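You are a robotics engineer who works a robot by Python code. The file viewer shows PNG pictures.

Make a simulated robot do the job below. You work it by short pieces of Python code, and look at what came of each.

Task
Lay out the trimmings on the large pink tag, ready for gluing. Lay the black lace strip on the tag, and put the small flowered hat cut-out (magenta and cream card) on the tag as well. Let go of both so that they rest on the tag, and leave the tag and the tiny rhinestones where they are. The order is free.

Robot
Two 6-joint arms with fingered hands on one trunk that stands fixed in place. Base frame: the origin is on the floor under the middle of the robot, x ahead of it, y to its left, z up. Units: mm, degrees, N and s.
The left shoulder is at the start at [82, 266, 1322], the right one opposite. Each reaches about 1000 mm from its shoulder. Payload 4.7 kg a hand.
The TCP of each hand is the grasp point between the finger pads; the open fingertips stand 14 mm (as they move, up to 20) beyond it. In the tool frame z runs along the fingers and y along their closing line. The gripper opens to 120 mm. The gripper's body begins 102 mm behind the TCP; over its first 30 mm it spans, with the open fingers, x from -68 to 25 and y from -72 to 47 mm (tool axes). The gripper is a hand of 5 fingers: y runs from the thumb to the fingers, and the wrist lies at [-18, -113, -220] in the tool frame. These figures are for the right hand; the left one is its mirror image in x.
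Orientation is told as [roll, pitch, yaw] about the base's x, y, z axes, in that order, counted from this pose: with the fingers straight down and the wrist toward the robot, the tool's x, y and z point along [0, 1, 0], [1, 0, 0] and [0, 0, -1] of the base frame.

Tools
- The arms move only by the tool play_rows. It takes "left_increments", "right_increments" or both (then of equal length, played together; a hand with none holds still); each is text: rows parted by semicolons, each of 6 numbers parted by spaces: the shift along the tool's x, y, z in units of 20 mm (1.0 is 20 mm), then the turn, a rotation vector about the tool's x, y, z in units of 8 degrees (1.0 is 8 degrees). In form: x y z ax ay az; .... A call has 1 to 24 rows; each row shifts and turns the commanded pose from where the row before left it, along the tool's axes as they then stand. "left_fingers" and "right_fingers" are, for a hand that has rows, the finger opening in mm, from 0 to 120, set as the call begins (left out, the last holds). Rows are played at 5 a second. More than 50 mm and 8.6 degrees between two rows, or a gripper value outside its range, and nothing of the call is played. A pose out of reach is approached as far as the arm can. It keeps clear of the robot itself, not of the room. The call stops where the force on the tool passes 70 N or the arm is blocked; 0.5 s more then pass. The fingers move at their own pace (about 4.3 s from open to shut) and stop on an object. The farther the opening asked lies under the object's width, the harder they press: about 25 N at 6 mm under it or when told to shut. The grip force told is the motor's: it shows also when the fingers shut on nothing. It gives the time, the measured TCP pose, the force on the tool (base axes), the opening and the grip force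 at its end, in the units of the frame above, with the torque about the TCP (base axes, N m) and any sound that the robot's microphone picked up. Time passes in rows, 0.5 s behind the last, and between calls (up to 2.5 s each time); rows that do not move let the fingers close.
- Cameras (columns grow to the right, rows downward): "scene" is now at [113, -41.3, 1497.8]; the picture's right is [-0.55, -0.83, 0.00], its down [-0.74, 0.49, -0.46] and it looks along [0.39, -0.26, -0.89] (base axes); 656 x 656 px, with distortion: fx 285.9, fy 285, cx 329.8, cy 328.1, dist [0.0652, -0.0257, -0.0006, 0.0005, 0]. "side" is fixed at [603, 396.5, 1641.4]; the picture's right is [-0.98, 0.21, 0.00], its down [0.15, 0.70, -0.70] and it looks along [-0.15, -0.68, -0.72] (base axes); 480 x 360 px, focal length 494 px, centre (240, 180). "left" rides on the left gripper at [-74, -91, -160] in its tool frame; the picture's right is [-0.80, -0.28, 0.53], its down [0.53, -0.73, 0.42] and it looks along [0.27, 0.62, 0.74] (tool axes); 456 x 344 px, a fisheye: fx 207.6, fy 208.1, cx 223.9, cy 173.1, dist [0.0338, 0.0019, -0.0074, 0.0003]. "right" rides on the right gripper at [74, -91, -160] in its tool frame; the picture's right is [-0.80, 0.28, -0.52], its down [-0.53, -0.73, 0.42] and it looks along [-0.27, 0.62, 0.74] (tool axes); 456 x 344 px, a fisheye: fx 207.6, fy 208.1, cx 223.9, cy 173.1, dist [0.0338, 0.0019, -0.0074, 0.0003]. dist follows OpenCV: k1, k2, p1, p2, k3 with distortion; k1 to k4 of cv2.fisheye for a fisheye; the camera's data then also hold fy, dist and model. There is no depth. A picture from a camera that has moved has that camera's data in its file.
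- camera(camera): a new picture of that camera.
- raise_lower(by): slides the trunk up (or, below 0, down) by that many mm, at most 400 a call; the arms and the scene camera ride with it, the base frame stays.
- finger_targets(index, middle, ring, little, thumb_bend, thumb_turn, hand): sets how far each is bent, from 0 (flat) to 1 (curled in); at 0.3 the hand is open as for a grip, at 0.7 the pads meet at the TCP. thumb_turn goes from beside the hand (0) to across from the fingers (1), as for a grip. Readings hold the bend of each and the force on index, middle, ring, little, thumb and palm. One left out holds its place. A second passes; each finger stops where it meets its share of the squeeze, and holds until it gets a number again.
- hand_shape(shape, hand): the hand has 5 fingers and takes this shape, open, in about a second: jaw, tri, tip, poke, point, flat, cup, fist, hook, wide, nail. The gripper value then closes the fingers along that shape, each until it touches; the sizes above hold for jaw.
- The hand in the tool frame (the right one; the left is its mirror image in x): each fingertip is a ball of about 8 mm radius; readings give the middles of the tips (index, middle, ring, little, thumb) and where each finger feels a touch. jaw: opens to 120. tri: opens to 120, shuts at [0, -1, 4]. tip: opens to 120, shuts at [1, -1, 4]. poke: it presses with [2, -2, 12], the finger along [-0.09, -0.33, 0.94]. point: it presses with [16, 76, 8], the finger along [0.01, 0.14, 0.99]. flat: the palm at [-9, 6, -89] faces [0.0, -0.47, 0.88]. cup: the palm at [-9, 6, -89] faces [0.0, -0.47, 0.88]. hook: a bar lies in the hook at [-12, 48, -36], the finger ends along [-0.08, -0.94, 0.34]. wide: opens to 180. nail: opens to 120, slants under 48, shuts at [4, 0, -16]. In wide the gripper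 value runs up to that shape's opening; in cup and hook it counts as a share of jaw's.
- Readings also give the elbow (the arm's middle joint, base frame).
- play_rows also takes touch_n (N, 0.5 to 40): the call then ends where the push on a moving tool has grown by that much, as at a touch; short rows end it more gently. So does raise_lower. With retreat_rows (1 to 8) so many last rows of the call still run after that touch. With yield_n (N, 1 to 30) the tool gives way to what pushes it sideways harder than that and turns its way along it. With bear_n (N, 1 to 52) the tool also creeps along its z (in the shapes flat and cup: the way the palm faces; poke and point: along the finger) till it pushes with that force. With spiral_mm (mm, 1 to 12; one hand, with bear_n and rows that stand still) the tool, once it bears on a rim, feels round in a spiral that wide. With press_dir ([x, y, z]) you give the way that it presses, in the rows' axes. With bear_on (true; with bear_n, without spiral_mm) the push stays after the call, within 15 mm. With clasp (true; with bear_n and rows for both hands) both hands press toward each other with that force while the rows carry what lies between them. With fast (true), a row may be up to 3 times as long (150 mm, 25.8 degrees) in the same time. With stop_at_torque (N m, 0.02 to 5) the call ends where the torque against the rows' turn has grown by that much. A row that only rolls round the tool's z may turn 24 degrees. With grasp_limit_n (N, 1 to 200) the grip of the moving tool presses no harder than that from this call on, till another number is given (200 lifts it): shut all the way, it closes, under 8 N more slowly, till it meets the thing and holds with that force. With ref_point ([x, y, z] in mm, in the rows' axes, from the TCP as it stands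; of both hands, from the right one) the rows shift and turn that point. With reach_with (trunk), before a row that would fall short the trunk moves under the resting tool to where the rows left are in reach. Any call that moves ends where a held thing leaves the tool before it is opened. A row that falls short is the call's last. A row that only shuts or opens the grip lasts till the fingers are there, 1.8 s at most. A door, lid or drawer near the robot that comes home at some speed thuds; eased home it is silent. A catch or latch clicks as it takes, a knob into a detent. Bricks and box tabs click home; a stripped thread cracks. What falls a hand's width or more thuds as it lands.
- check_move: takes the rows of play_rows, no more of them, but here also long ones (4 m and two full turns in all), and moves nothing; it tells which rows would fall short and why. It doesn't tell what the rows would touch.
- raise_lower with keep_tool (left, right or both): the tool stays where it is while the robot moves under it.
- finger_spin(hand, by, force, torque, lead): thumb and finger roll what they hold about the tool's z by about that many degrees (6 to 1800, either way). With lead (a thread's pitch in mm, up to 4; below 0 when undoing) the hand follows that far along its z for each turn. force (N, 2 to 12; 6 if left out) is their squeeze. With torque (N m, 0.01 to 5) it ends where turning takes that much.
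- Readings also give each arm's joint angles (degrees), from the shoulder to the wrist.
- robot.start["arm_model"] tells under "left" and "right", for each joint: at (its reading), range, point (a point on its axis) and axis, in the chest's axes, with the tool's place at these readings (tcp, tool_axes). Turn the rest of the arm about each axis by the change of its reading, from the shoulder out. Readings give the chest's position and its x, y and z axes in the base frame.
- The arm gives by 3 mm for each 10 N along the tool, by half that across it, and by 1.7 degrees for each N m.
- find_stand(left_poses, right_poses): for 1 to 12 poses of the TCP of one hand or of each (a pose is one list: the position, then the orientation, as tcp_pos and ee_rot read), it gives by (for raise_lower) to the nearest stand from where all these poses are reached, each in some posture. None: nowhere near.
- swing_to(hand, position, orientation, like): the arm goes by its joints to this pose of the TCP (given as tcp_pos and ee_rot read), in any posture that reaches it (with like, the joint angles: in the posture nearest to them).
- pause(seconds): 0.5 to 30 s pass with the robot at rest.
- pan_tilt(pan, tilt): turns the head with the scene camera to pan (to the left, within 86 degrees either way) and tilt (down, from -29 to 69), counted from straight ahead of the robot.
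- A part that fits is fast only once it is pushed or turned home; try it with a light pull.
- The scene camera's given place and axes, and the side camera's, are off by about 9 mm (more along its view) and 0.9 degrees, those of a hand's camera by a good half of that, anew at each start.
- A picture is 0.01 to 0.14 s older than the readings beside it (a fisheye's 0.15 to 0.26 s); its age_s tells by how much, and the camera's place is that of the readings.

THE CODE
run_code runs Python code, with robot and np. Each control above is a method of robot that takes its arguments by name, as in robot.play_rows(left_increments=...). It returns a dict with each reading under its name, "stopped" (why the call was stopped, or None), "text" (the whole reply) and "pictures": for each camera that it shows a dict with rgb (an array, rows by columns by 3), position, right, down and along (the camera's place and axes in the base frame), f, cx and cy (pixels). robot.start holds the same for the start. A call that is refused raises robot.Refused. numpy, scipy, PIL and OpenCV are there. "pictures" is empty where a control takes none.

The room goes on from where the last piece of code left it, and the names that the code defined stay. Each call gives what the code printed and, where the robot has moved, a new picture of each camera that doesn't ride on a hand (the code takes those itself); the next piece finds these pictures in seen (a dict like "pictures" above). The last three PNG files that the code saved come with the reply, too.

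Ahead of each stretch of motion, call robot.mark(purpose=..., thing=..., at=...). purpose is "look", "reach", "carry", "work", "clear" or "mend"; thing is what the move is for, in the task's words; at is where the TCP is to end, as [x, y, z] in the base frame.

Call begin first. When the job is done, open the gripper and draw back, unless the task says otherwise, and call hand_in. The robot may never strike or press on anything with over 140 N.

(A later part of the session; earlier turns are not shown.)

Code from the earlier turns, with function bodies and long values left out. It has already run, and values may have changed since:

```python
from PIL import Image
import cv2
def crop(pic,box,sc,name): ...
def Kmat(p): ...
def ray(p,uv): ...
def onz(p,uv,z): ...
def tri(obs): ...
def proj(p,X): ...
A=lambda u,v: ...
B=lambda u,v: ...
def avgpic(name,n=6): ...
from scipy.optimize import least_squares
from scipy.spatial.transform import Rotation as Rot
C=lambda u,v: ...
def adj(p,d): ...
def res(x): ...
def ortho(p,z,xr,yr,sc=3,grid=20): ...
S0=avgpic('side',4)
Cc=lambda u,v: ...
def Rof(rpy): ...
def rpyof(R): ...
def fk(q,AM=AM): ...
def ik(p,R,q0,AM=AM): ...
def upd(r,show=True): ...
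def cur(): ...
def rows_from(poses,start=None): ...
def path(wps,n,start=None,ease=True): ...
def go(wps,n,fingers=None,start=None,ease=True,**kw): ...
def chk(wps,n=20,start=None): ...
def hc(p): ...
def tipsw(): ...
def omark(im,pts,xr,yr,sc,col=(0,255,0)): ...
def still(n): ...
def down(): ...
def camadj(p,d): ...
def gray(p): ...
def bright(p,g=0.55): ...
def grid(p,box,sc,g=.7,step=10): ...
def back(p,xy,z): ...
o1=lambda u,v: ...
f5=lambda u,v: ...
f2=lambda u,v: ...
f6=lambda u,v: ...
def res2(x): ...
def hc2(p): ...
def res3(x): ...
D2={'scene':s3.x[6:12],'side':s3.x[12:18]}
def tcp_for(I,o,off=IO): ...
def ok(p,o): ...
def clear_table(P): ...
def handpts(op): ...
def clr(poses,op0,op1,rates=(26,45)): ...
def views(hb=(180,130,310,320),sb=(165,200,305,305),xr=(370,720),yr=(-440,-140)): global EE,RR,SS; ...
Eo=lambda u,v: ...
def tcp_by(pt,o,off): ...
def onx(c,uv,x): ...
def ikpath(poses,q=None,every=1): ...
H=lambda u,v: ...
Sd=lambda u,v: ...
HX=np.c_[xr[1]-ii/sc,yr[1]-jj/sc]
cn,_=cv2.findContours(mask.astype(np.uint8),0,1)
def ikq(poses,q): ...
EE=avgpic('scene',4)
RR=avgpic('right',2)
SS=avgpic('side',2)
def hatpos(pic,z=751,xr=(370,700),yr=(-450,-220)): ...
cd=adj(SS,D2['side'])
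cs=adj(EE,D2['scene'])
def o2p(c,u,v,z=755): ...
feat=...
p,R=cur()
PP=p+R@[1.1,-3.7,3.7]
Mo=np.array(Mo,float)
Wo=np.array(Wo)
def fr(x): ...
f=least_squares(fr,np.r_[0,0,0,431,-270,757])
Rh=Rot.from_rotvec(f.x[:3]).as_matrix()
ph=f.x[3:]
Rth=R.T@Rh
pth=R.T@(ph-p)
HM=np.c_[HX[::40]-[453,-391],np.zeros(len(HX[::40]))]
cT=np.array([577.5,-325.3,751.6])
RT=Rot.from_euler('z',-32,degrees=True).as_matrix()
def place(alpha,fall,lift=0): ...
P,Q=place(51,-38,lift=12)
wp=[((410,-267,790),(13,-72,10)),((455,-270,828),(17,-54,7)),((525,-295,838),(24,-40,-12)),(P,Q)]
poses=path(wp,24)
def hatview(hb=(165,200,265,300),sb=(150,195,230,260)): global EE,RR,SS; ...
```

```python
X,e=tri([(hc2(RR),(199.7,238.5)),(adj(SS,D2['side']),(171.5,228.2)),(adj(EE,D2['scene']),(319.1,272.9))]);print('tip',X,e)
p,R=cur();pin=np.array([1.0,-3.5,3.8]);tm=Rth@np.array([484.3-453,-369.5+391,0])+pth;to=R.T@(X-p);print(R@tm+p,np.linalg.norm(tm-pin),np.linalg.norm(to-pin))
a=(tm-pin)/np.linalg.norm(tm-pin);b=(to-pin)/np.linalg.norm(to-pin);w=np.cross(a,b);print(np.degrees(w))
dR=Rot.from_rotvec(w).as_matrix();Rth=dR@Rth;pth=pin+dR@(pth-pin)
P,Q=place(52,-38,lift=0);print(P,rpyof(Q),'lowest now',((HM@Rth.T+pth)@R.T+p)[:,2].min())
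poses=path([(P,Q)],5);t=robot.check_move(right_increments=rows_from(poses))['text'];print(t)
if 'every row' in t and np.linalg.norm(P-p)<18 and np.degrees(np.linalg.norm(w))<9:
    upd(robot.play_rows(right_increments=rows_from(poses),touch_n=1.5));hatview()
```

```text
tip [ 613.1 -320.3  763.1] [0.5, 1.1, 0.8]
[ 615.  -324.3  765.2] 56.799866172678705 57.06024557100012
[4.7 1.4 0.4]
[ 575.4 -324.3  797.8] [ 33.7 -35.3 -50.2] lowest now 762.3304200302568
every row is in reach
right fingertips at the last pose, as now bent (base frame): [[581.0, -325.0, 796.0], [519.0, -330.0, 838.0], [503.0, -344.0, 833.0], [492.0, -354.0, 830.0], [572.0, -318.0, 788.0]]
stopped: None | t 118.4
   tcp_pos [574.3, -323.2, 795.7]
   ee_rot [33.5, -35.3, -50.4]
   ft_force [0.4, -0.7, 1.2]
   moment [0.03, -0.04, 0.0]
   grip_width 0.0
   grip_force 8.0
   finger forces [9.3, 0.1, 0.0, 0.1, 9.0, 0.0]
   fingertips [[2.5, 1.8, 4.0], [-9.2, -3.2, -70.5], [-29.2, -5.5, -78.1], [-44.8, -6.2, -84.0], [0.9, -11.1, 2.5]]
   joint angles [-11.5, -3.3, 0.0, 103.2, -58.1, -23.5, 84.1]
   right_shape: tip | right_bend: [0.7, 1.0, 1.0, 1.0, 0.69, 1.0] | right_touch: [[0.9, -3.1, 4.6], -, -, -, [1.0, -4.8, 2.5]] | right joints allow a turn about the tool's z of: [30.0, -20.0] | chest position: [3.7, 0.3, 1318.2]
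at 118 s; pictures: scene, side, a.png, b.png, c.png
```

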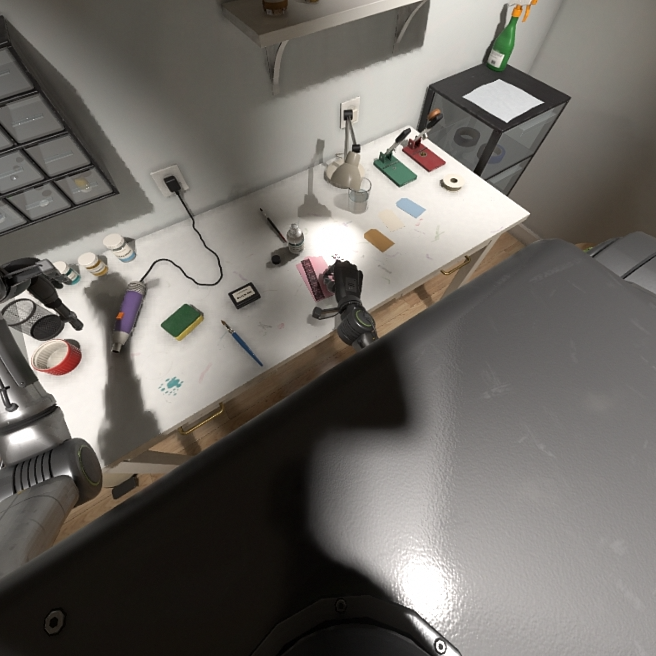

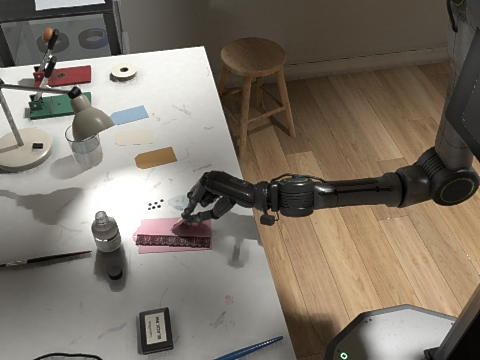

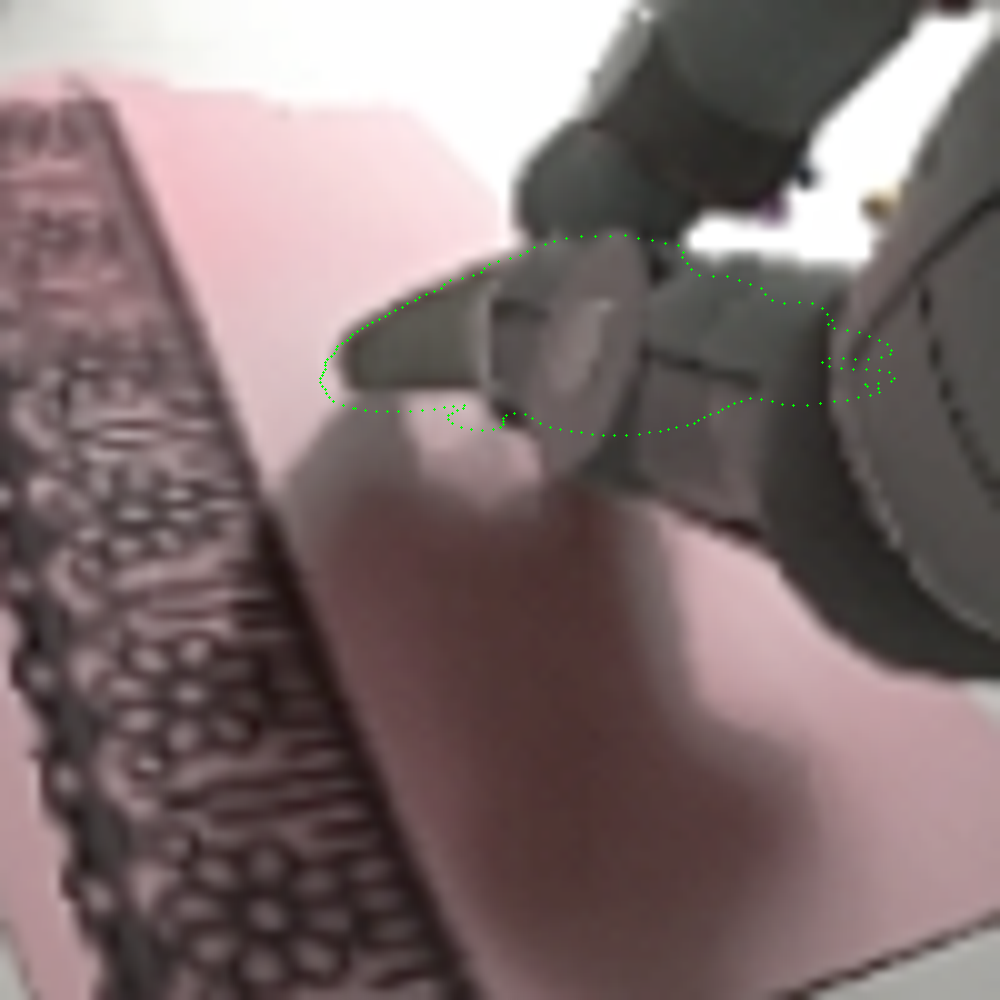

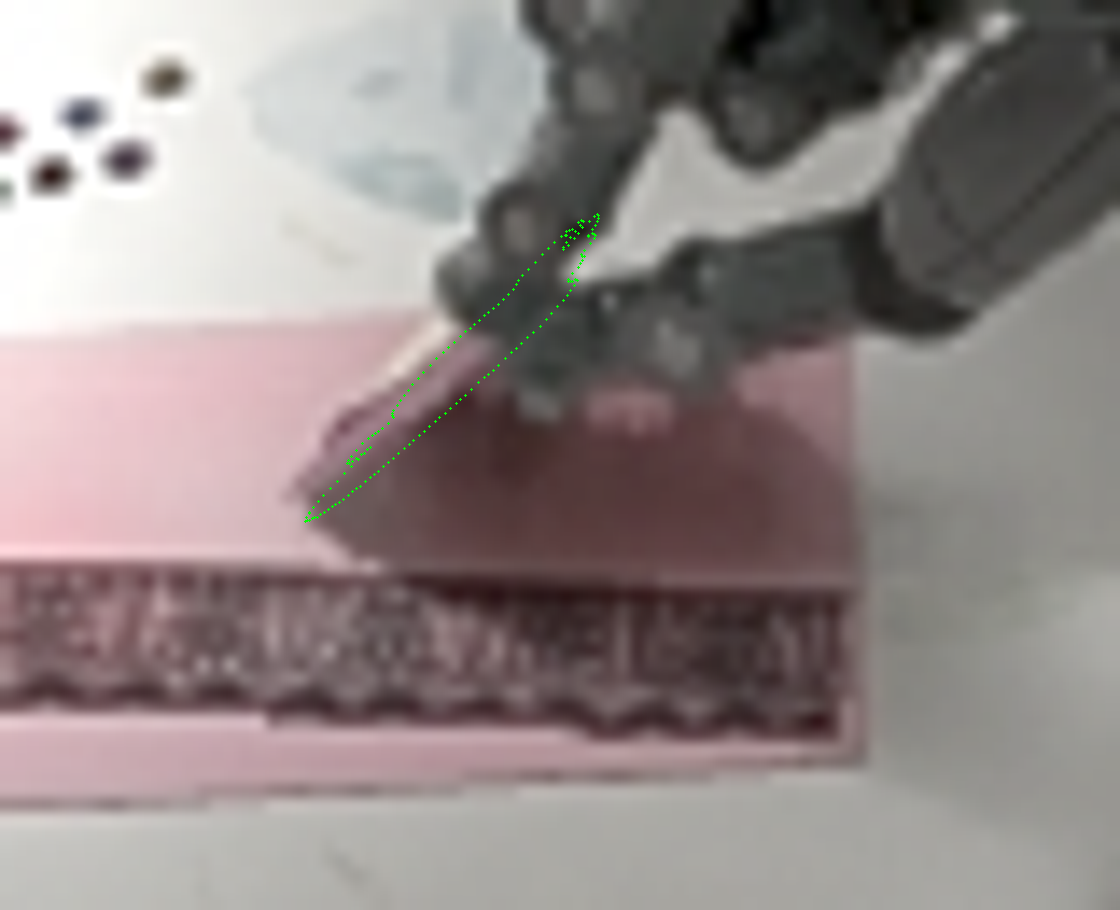

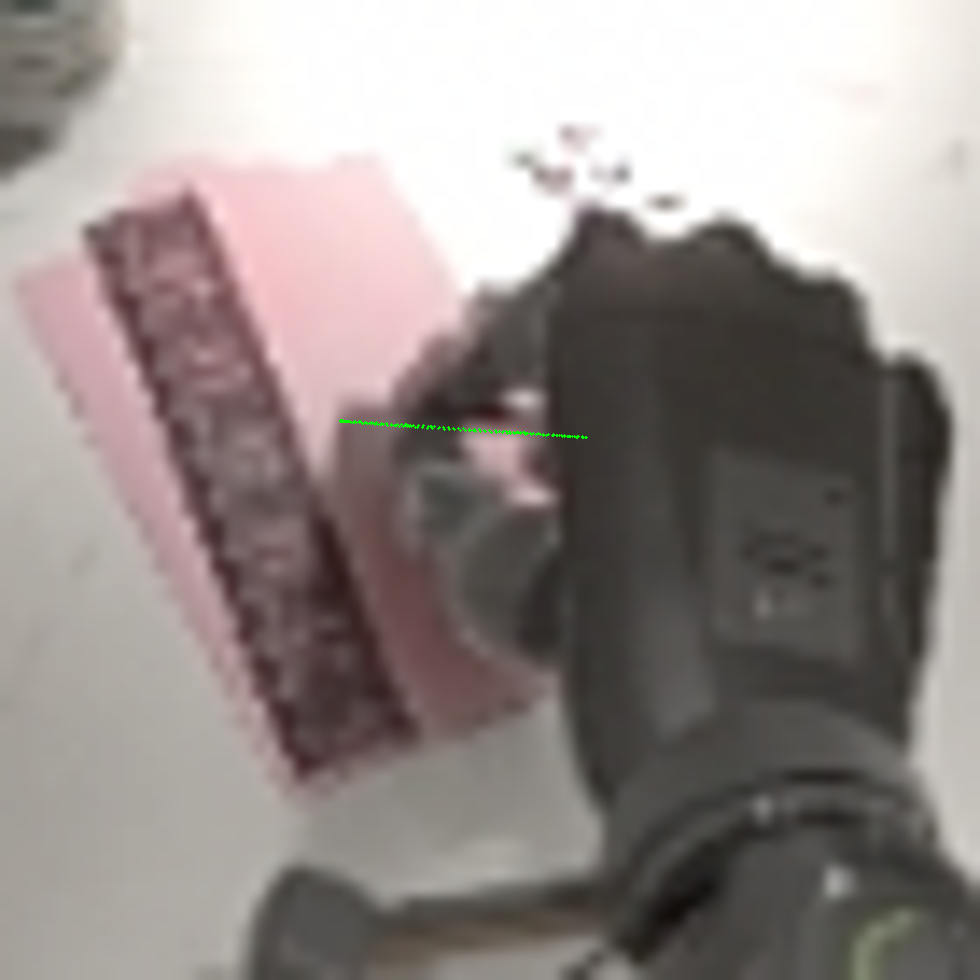

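```python
p,R=cur();d=np.array([np.cos(np.radians(-38)),np.sin(np.radians(-38)),0])
bk=[0,0,1.5,4,8,13,19,25,31,35];up=[0,0,1.5,3.5,5.5,7,8,9,10,11]
ps=[(p-d*a+[0,0,b],R) for a,b in zip(bk,up)]
t=robot.check_move(right_increments=rows_from(ps))['text'];print(t,clr(ps,0,30))
if 'every row' in t:
    robot.mark(purpose='clear',thing='small flowered hat cut-out',at=[float(v) for v in ps[-1][0]])
    upd(robot.play_rows(right_increments=rows_from(ps),right_fingers=30))
    views(hb=(120,160,300,330),sb=(120,170,260,270),xr=(480,720),yr=(-440,-230))
```

```text
every row is in reach
right fingertips at the last pose, as now bent (base frame): [[553.0, -303.0, 806.0], [491.0, -308.0, 848.0], [475.0, -322.0, 844.0], [464.0, -333.0, 841.0], [545.0, -297.0, 799.0]] [25, 23, 22, 23, 25, 26, 27, 28, 29, 30]
stopped: None | t 122.1
   tcp_pos [547.9, -304.0, 806.3]
   ee_rot [33.5, -35.4, -50.3]
   ft_force [0.2, -0.5, -0.9]
   moment [0.03, 0.0, 0.02]
   grip_width 29.3
   grip_force 0.0
   finger forces [0.0, 0.0, 0.1, 0.0, 0.0, 0.1]
   fingertips [[-0.3, 23.2, 5.3], [-10.2, -4.9, -57.3], [-28.9, -9.1, -65.4], [-43.2, -9.5, -73.4], [0.3, -24.5, 3.0]]
   joint angles [-15.4, -7.7, 0.0, 107.6, -57.1, -21.7, 78.7]
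   right_shape: tip | right_bend: [0.59, 0.93, 0.95, 0.96, 0.59, 1.0] | right joints allow a turn about the tool's z of: [0.0, -20.0] | chest position: [3.6, 0.5, 1318.2]
at 122 s; pictures: scene, side, a.png, b.png, c.png
```

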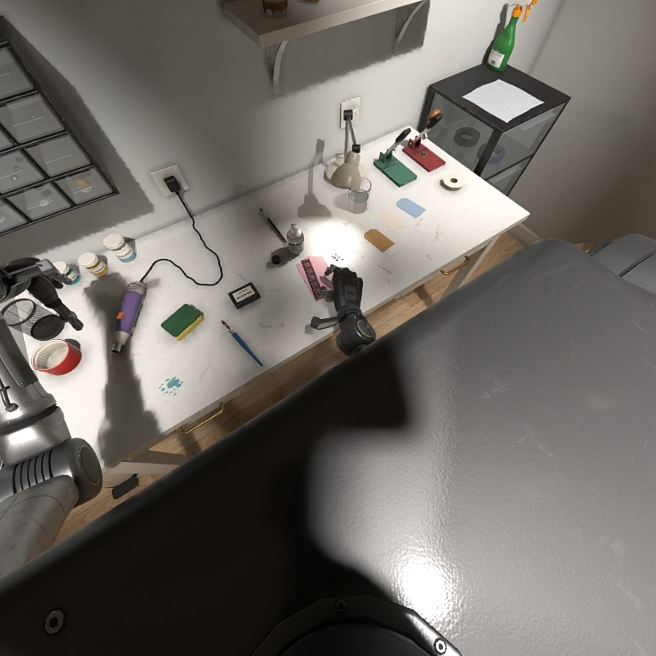

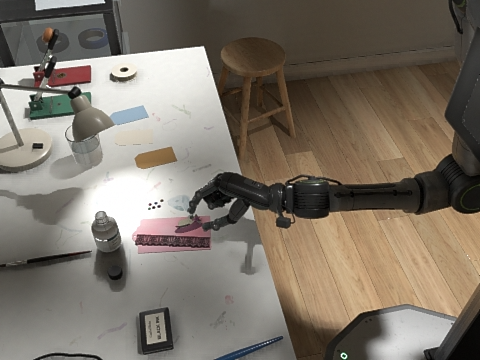

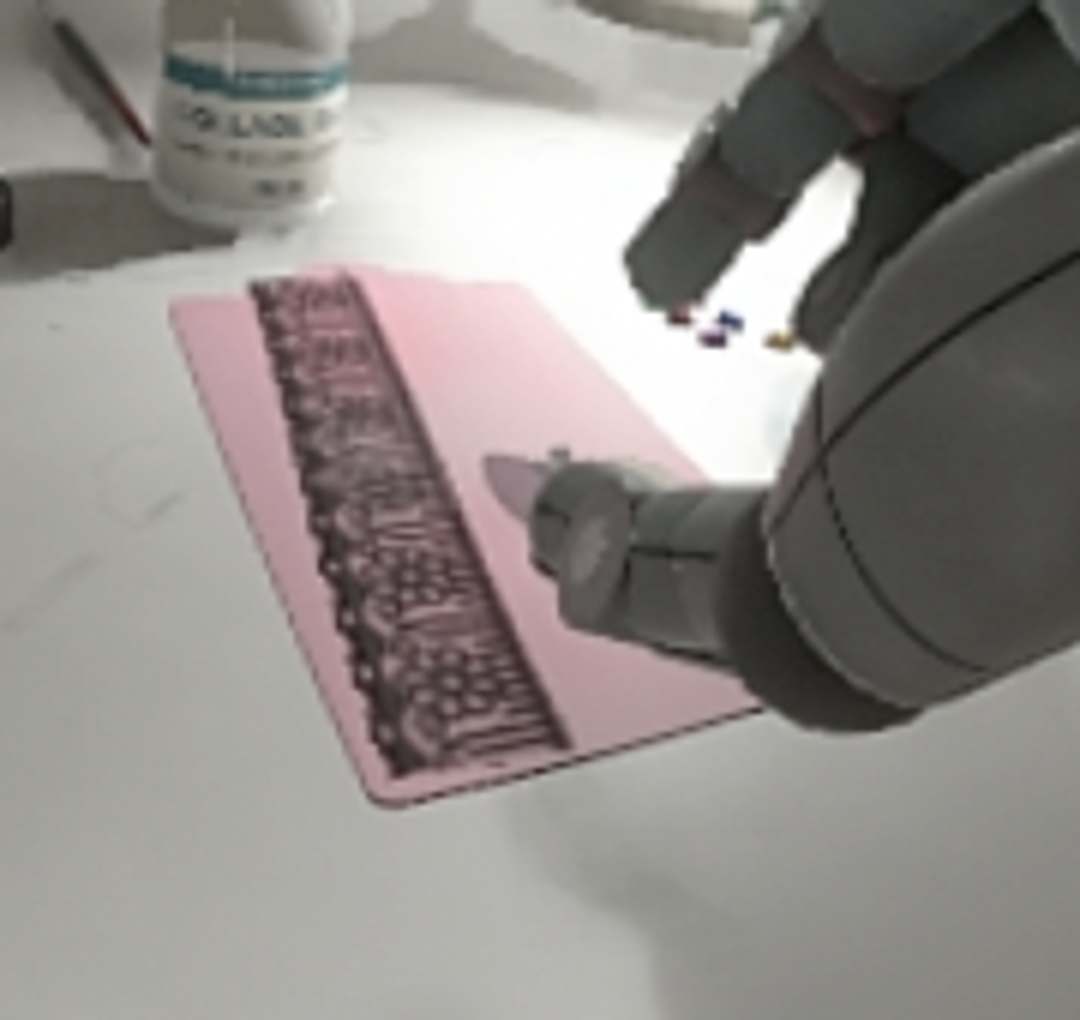

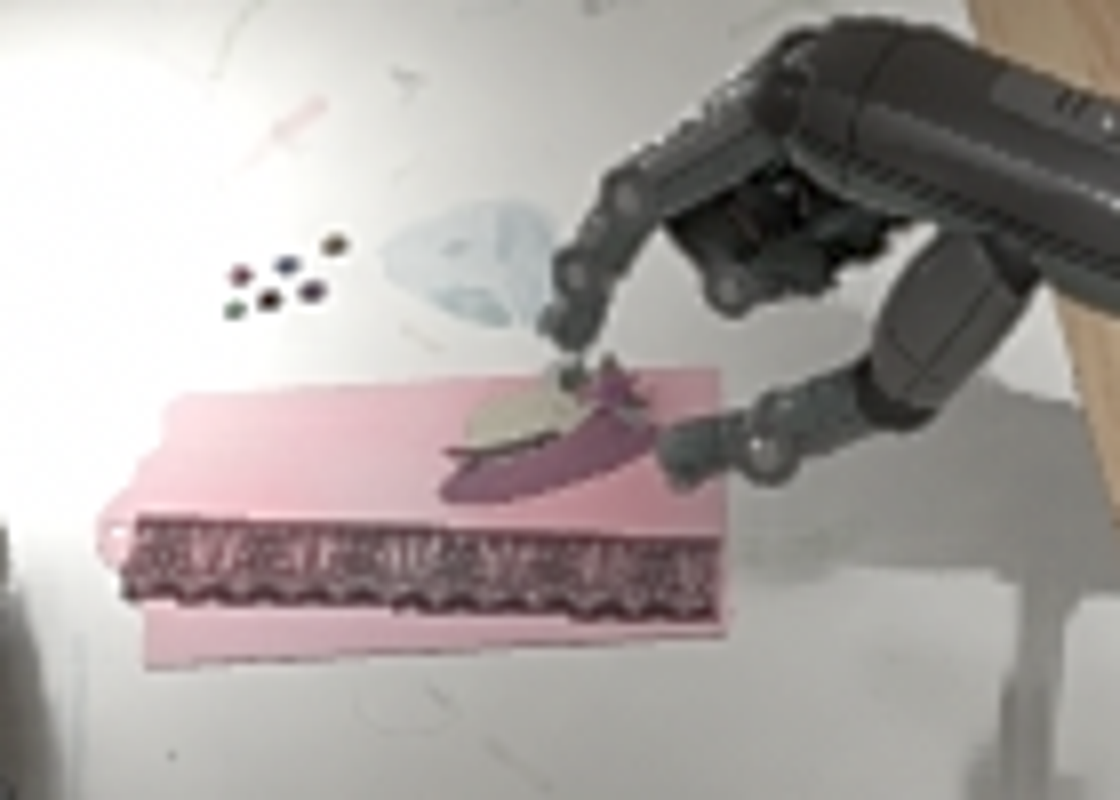

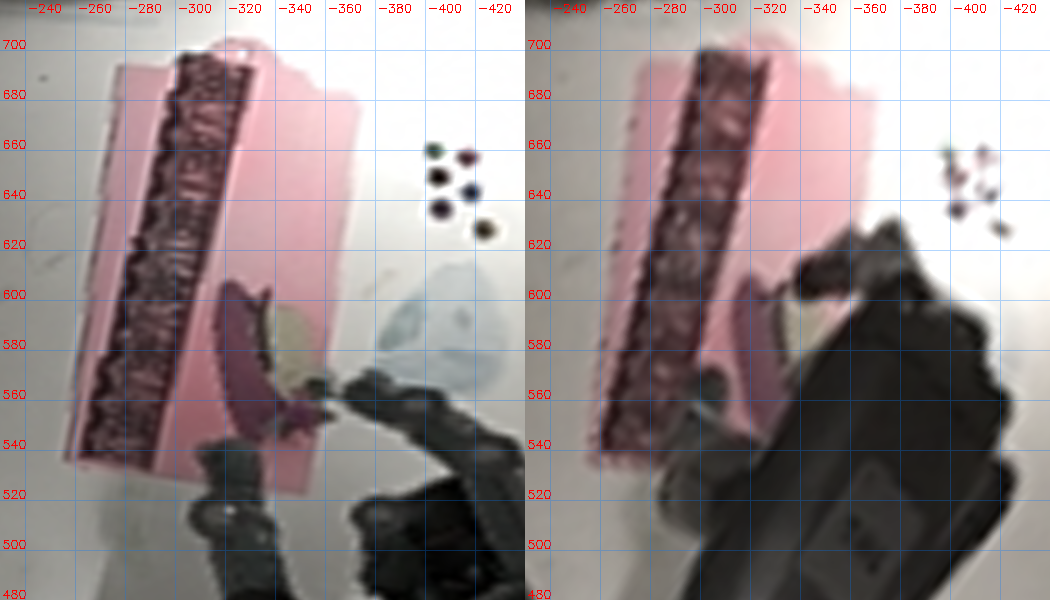

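```python
SS=avgpic('side',5);EE=avgpic('scene',3)
xr,yr,sc=(515,630),(-385,-285),8
cd=adj(SS,D2['side'])
im=ortho(cd,751.5,xr,yr,sc=sc,grid=10);im2=ortho(adj(EE,D2['scene']),751.5,xr,yr,sc=sc,grid=10)
Image.fromarray(np.hstack([im,im2])).save('a.png')
Image.fromarray(ortho(adj(S0,D2['side']),750.5,(405,500),(-440,-355),sc=sc,grid=10)).save('b.png')
```

```text
at 122 s; pictures: a.png, b.png
```

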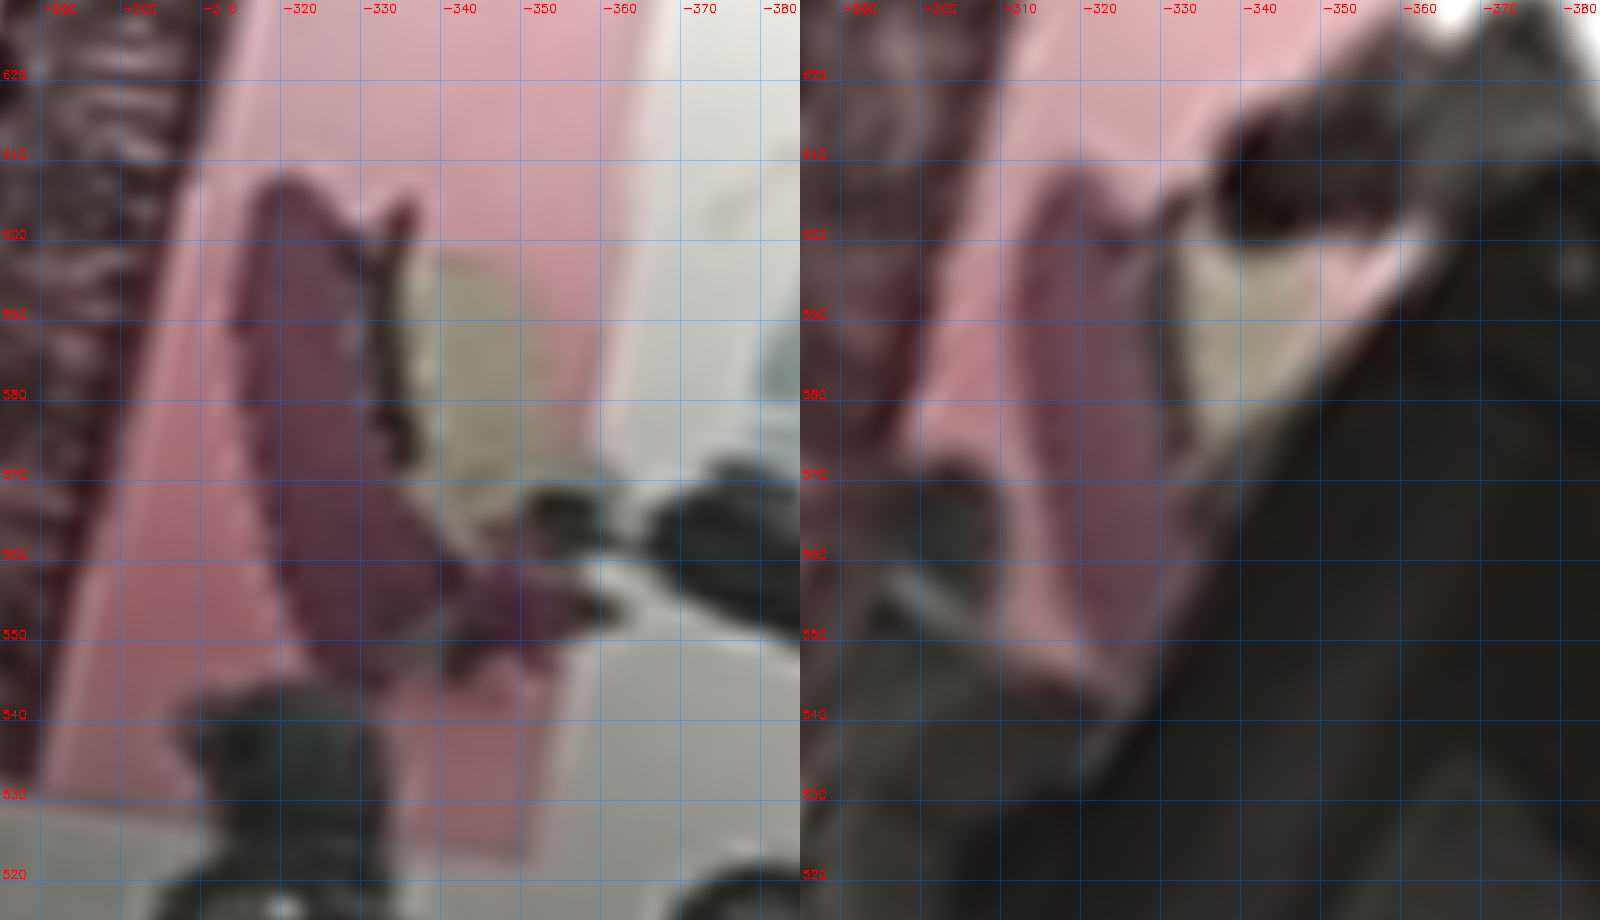

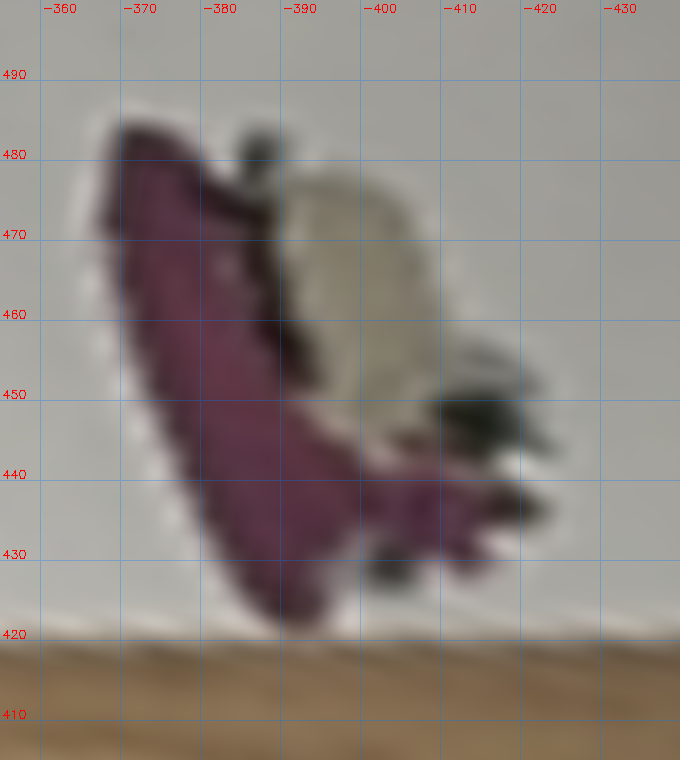

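```python
wp=[((528,-325,860),(26,-28,-38)),((450,-470,945),(5,-8,-5))]
poses=path(wp,15);t=robot.check_move(right_increments=rows_from(poses))['text'];c=clr(poses,30,116);print(t,c)
if 'every row' in t and min(c)>15:
    robot.mark(purpose='clear',thing='small flowered hat cut-out',at=[450,-470,945])
    upd(robot.play_rows(right_increments=rows_from(poses),right_fingers=120))
SS=avgpic('side',3);EE=avgpic('scene',2);RR=avgpic('right',3)
xr,yr=(490,790),(-450,-210)
Image.fromarray(np.hstack([ortho(c,750.5,xr,yr,sc=2.6) for c in (adj(S0,D2['side']),adj(SS,D2['side']),hc2(RR))])).save('a.png')
Image.fromarray(np.hstack([grid(S0,(0,40,300,360),3),grid(SS,(0,40,300,360),3)])).save('b.png')
```

```text
every row is in reach
right fingertips at the last pose, as now bent (base frame): [[474.0, -471.0, 944.0], [436.0, -484.0, 1000.0], [430.0, -503.0, 1007.0], [428.0, -517.0, 1013.0], [427.0, -468.0, 939.0]] [35, 44, 56, 69, 81, 93, 106, 118, 130, 141, 152, 160, 167, 173, 176]
stopped: None | t 126.5
   tcp_pos [450.5, -470.0, 943.8]
   ee_rot [5.2, -8.0, -5.1]
   ft_force [0.4, 0.4, -0.5]
   moment [-0.01, -0.01, -0.02]
   grip_width 112.4
   grip_force 0.0
   finger forces [0.0, 0.0, 0.1, 0.0, 0.1, 0.0]
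   fingertips [[0.3, 64.2, 3.7], [-10.2, -3.7, -56.0], [-28.9, -9.1, -65.4], [-43.2, -9.5, -73.4], [0.4, -69.0, 1.8]]
   joint angles [-16.1, 63.7, 0.0, 133.1, 33.7, -57.8, 46.6]
   right_shape: tip | right_bend: [0.31, 0.93, 0.95, 0.96, 0.31, 0.97] | right joints allow a turn about the tool's z of: [50.0, -130.0] | chest position: [4.5, -2.1, 1317.9]
at 128 s; pictures: scene, side, a.png, b.png
```

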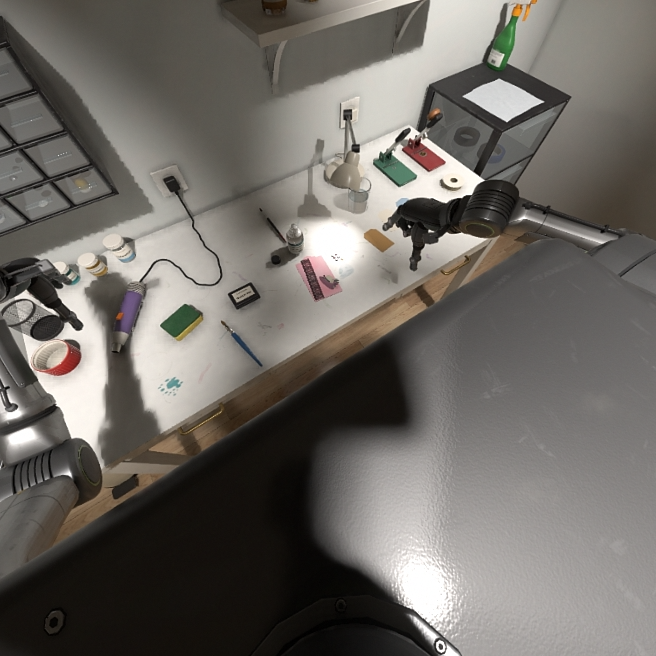

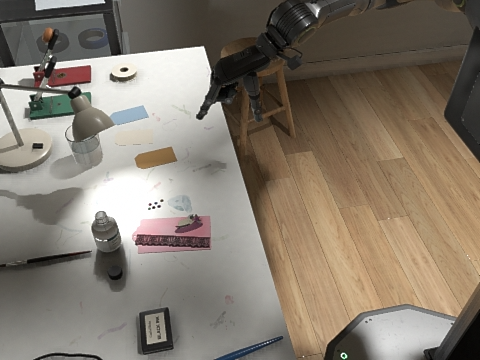

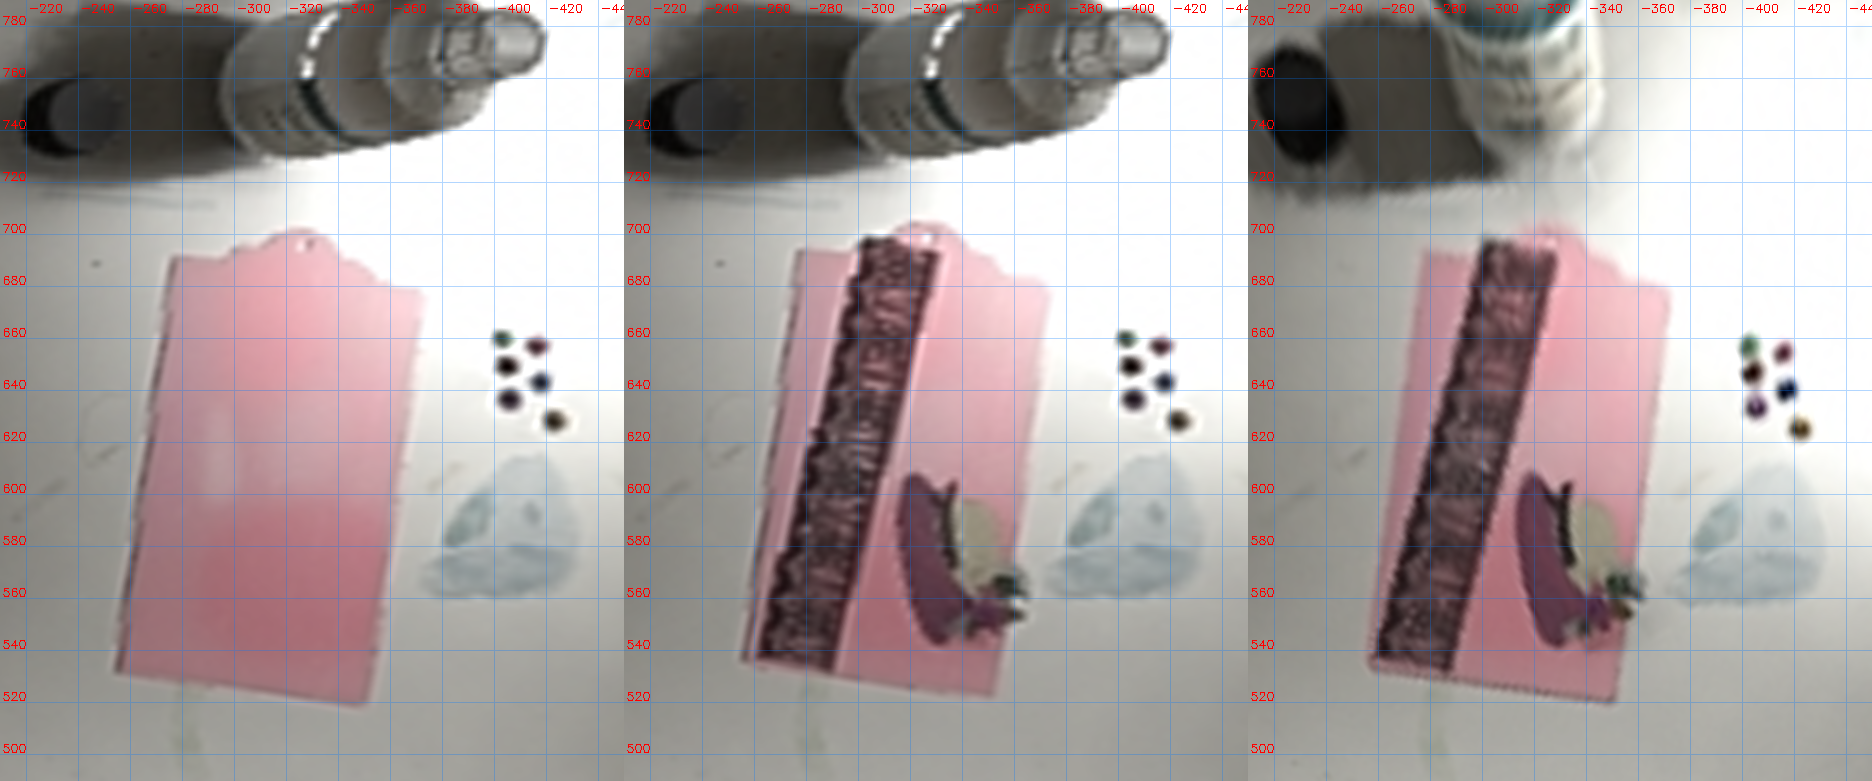

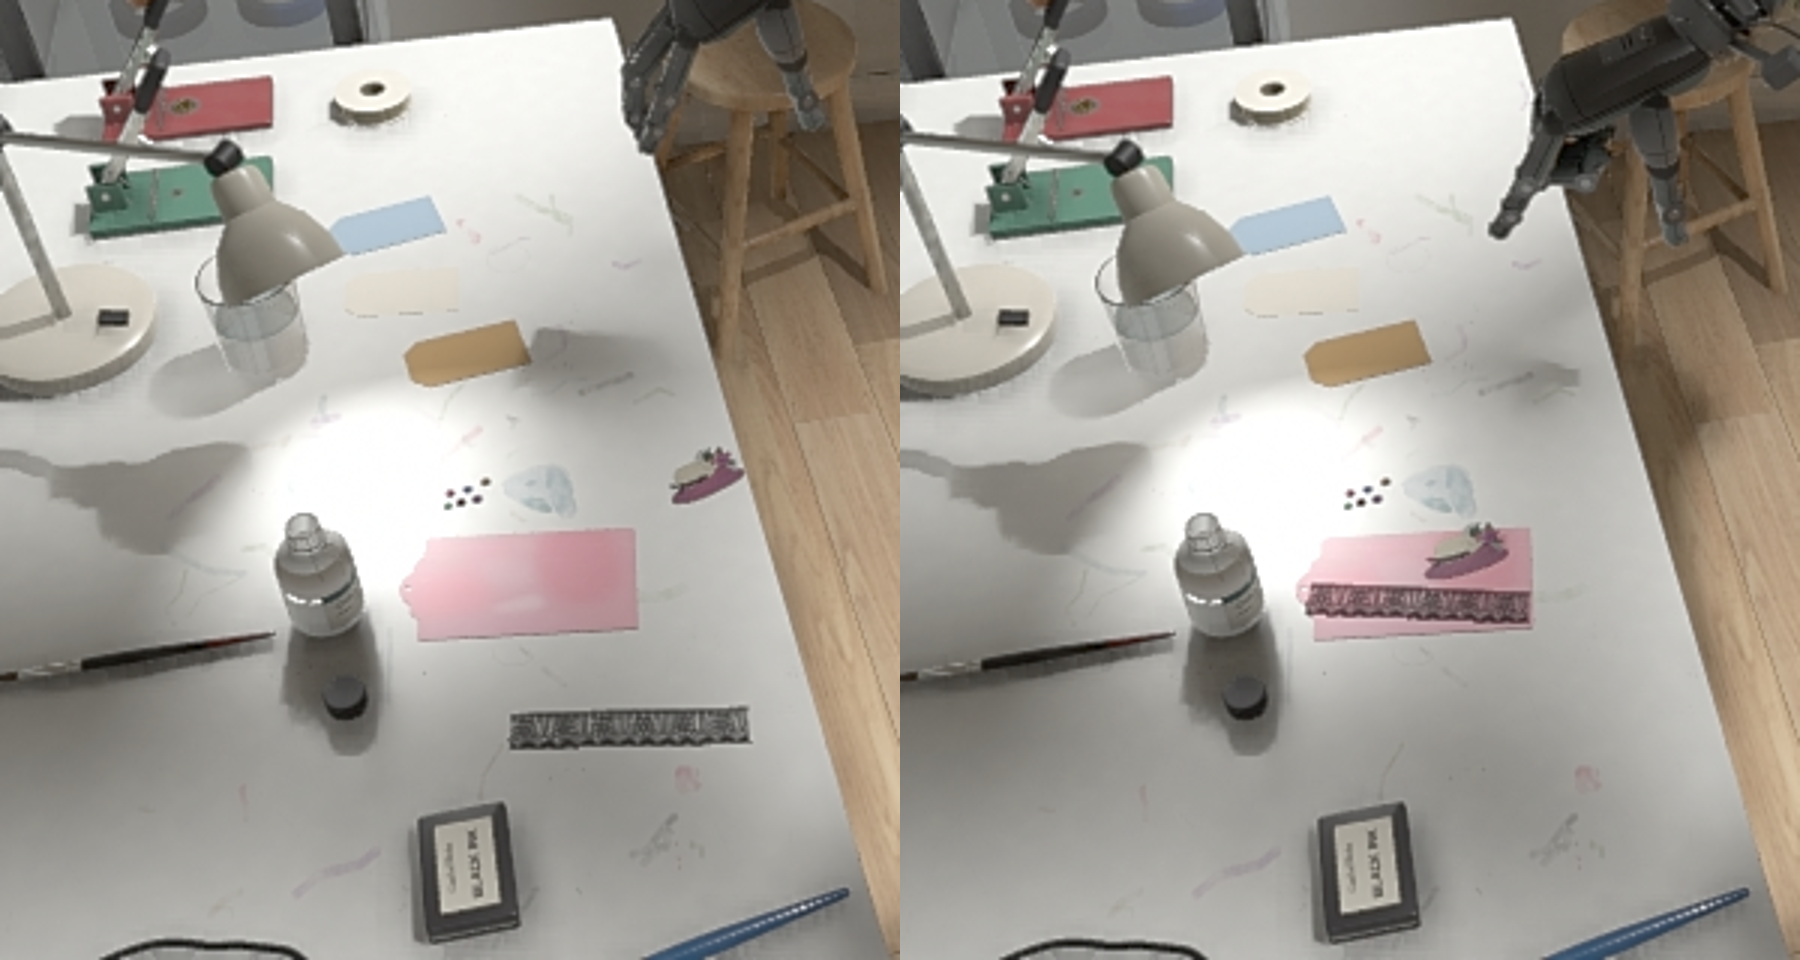

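Request:
hand_in()

```text
Handed in.
```

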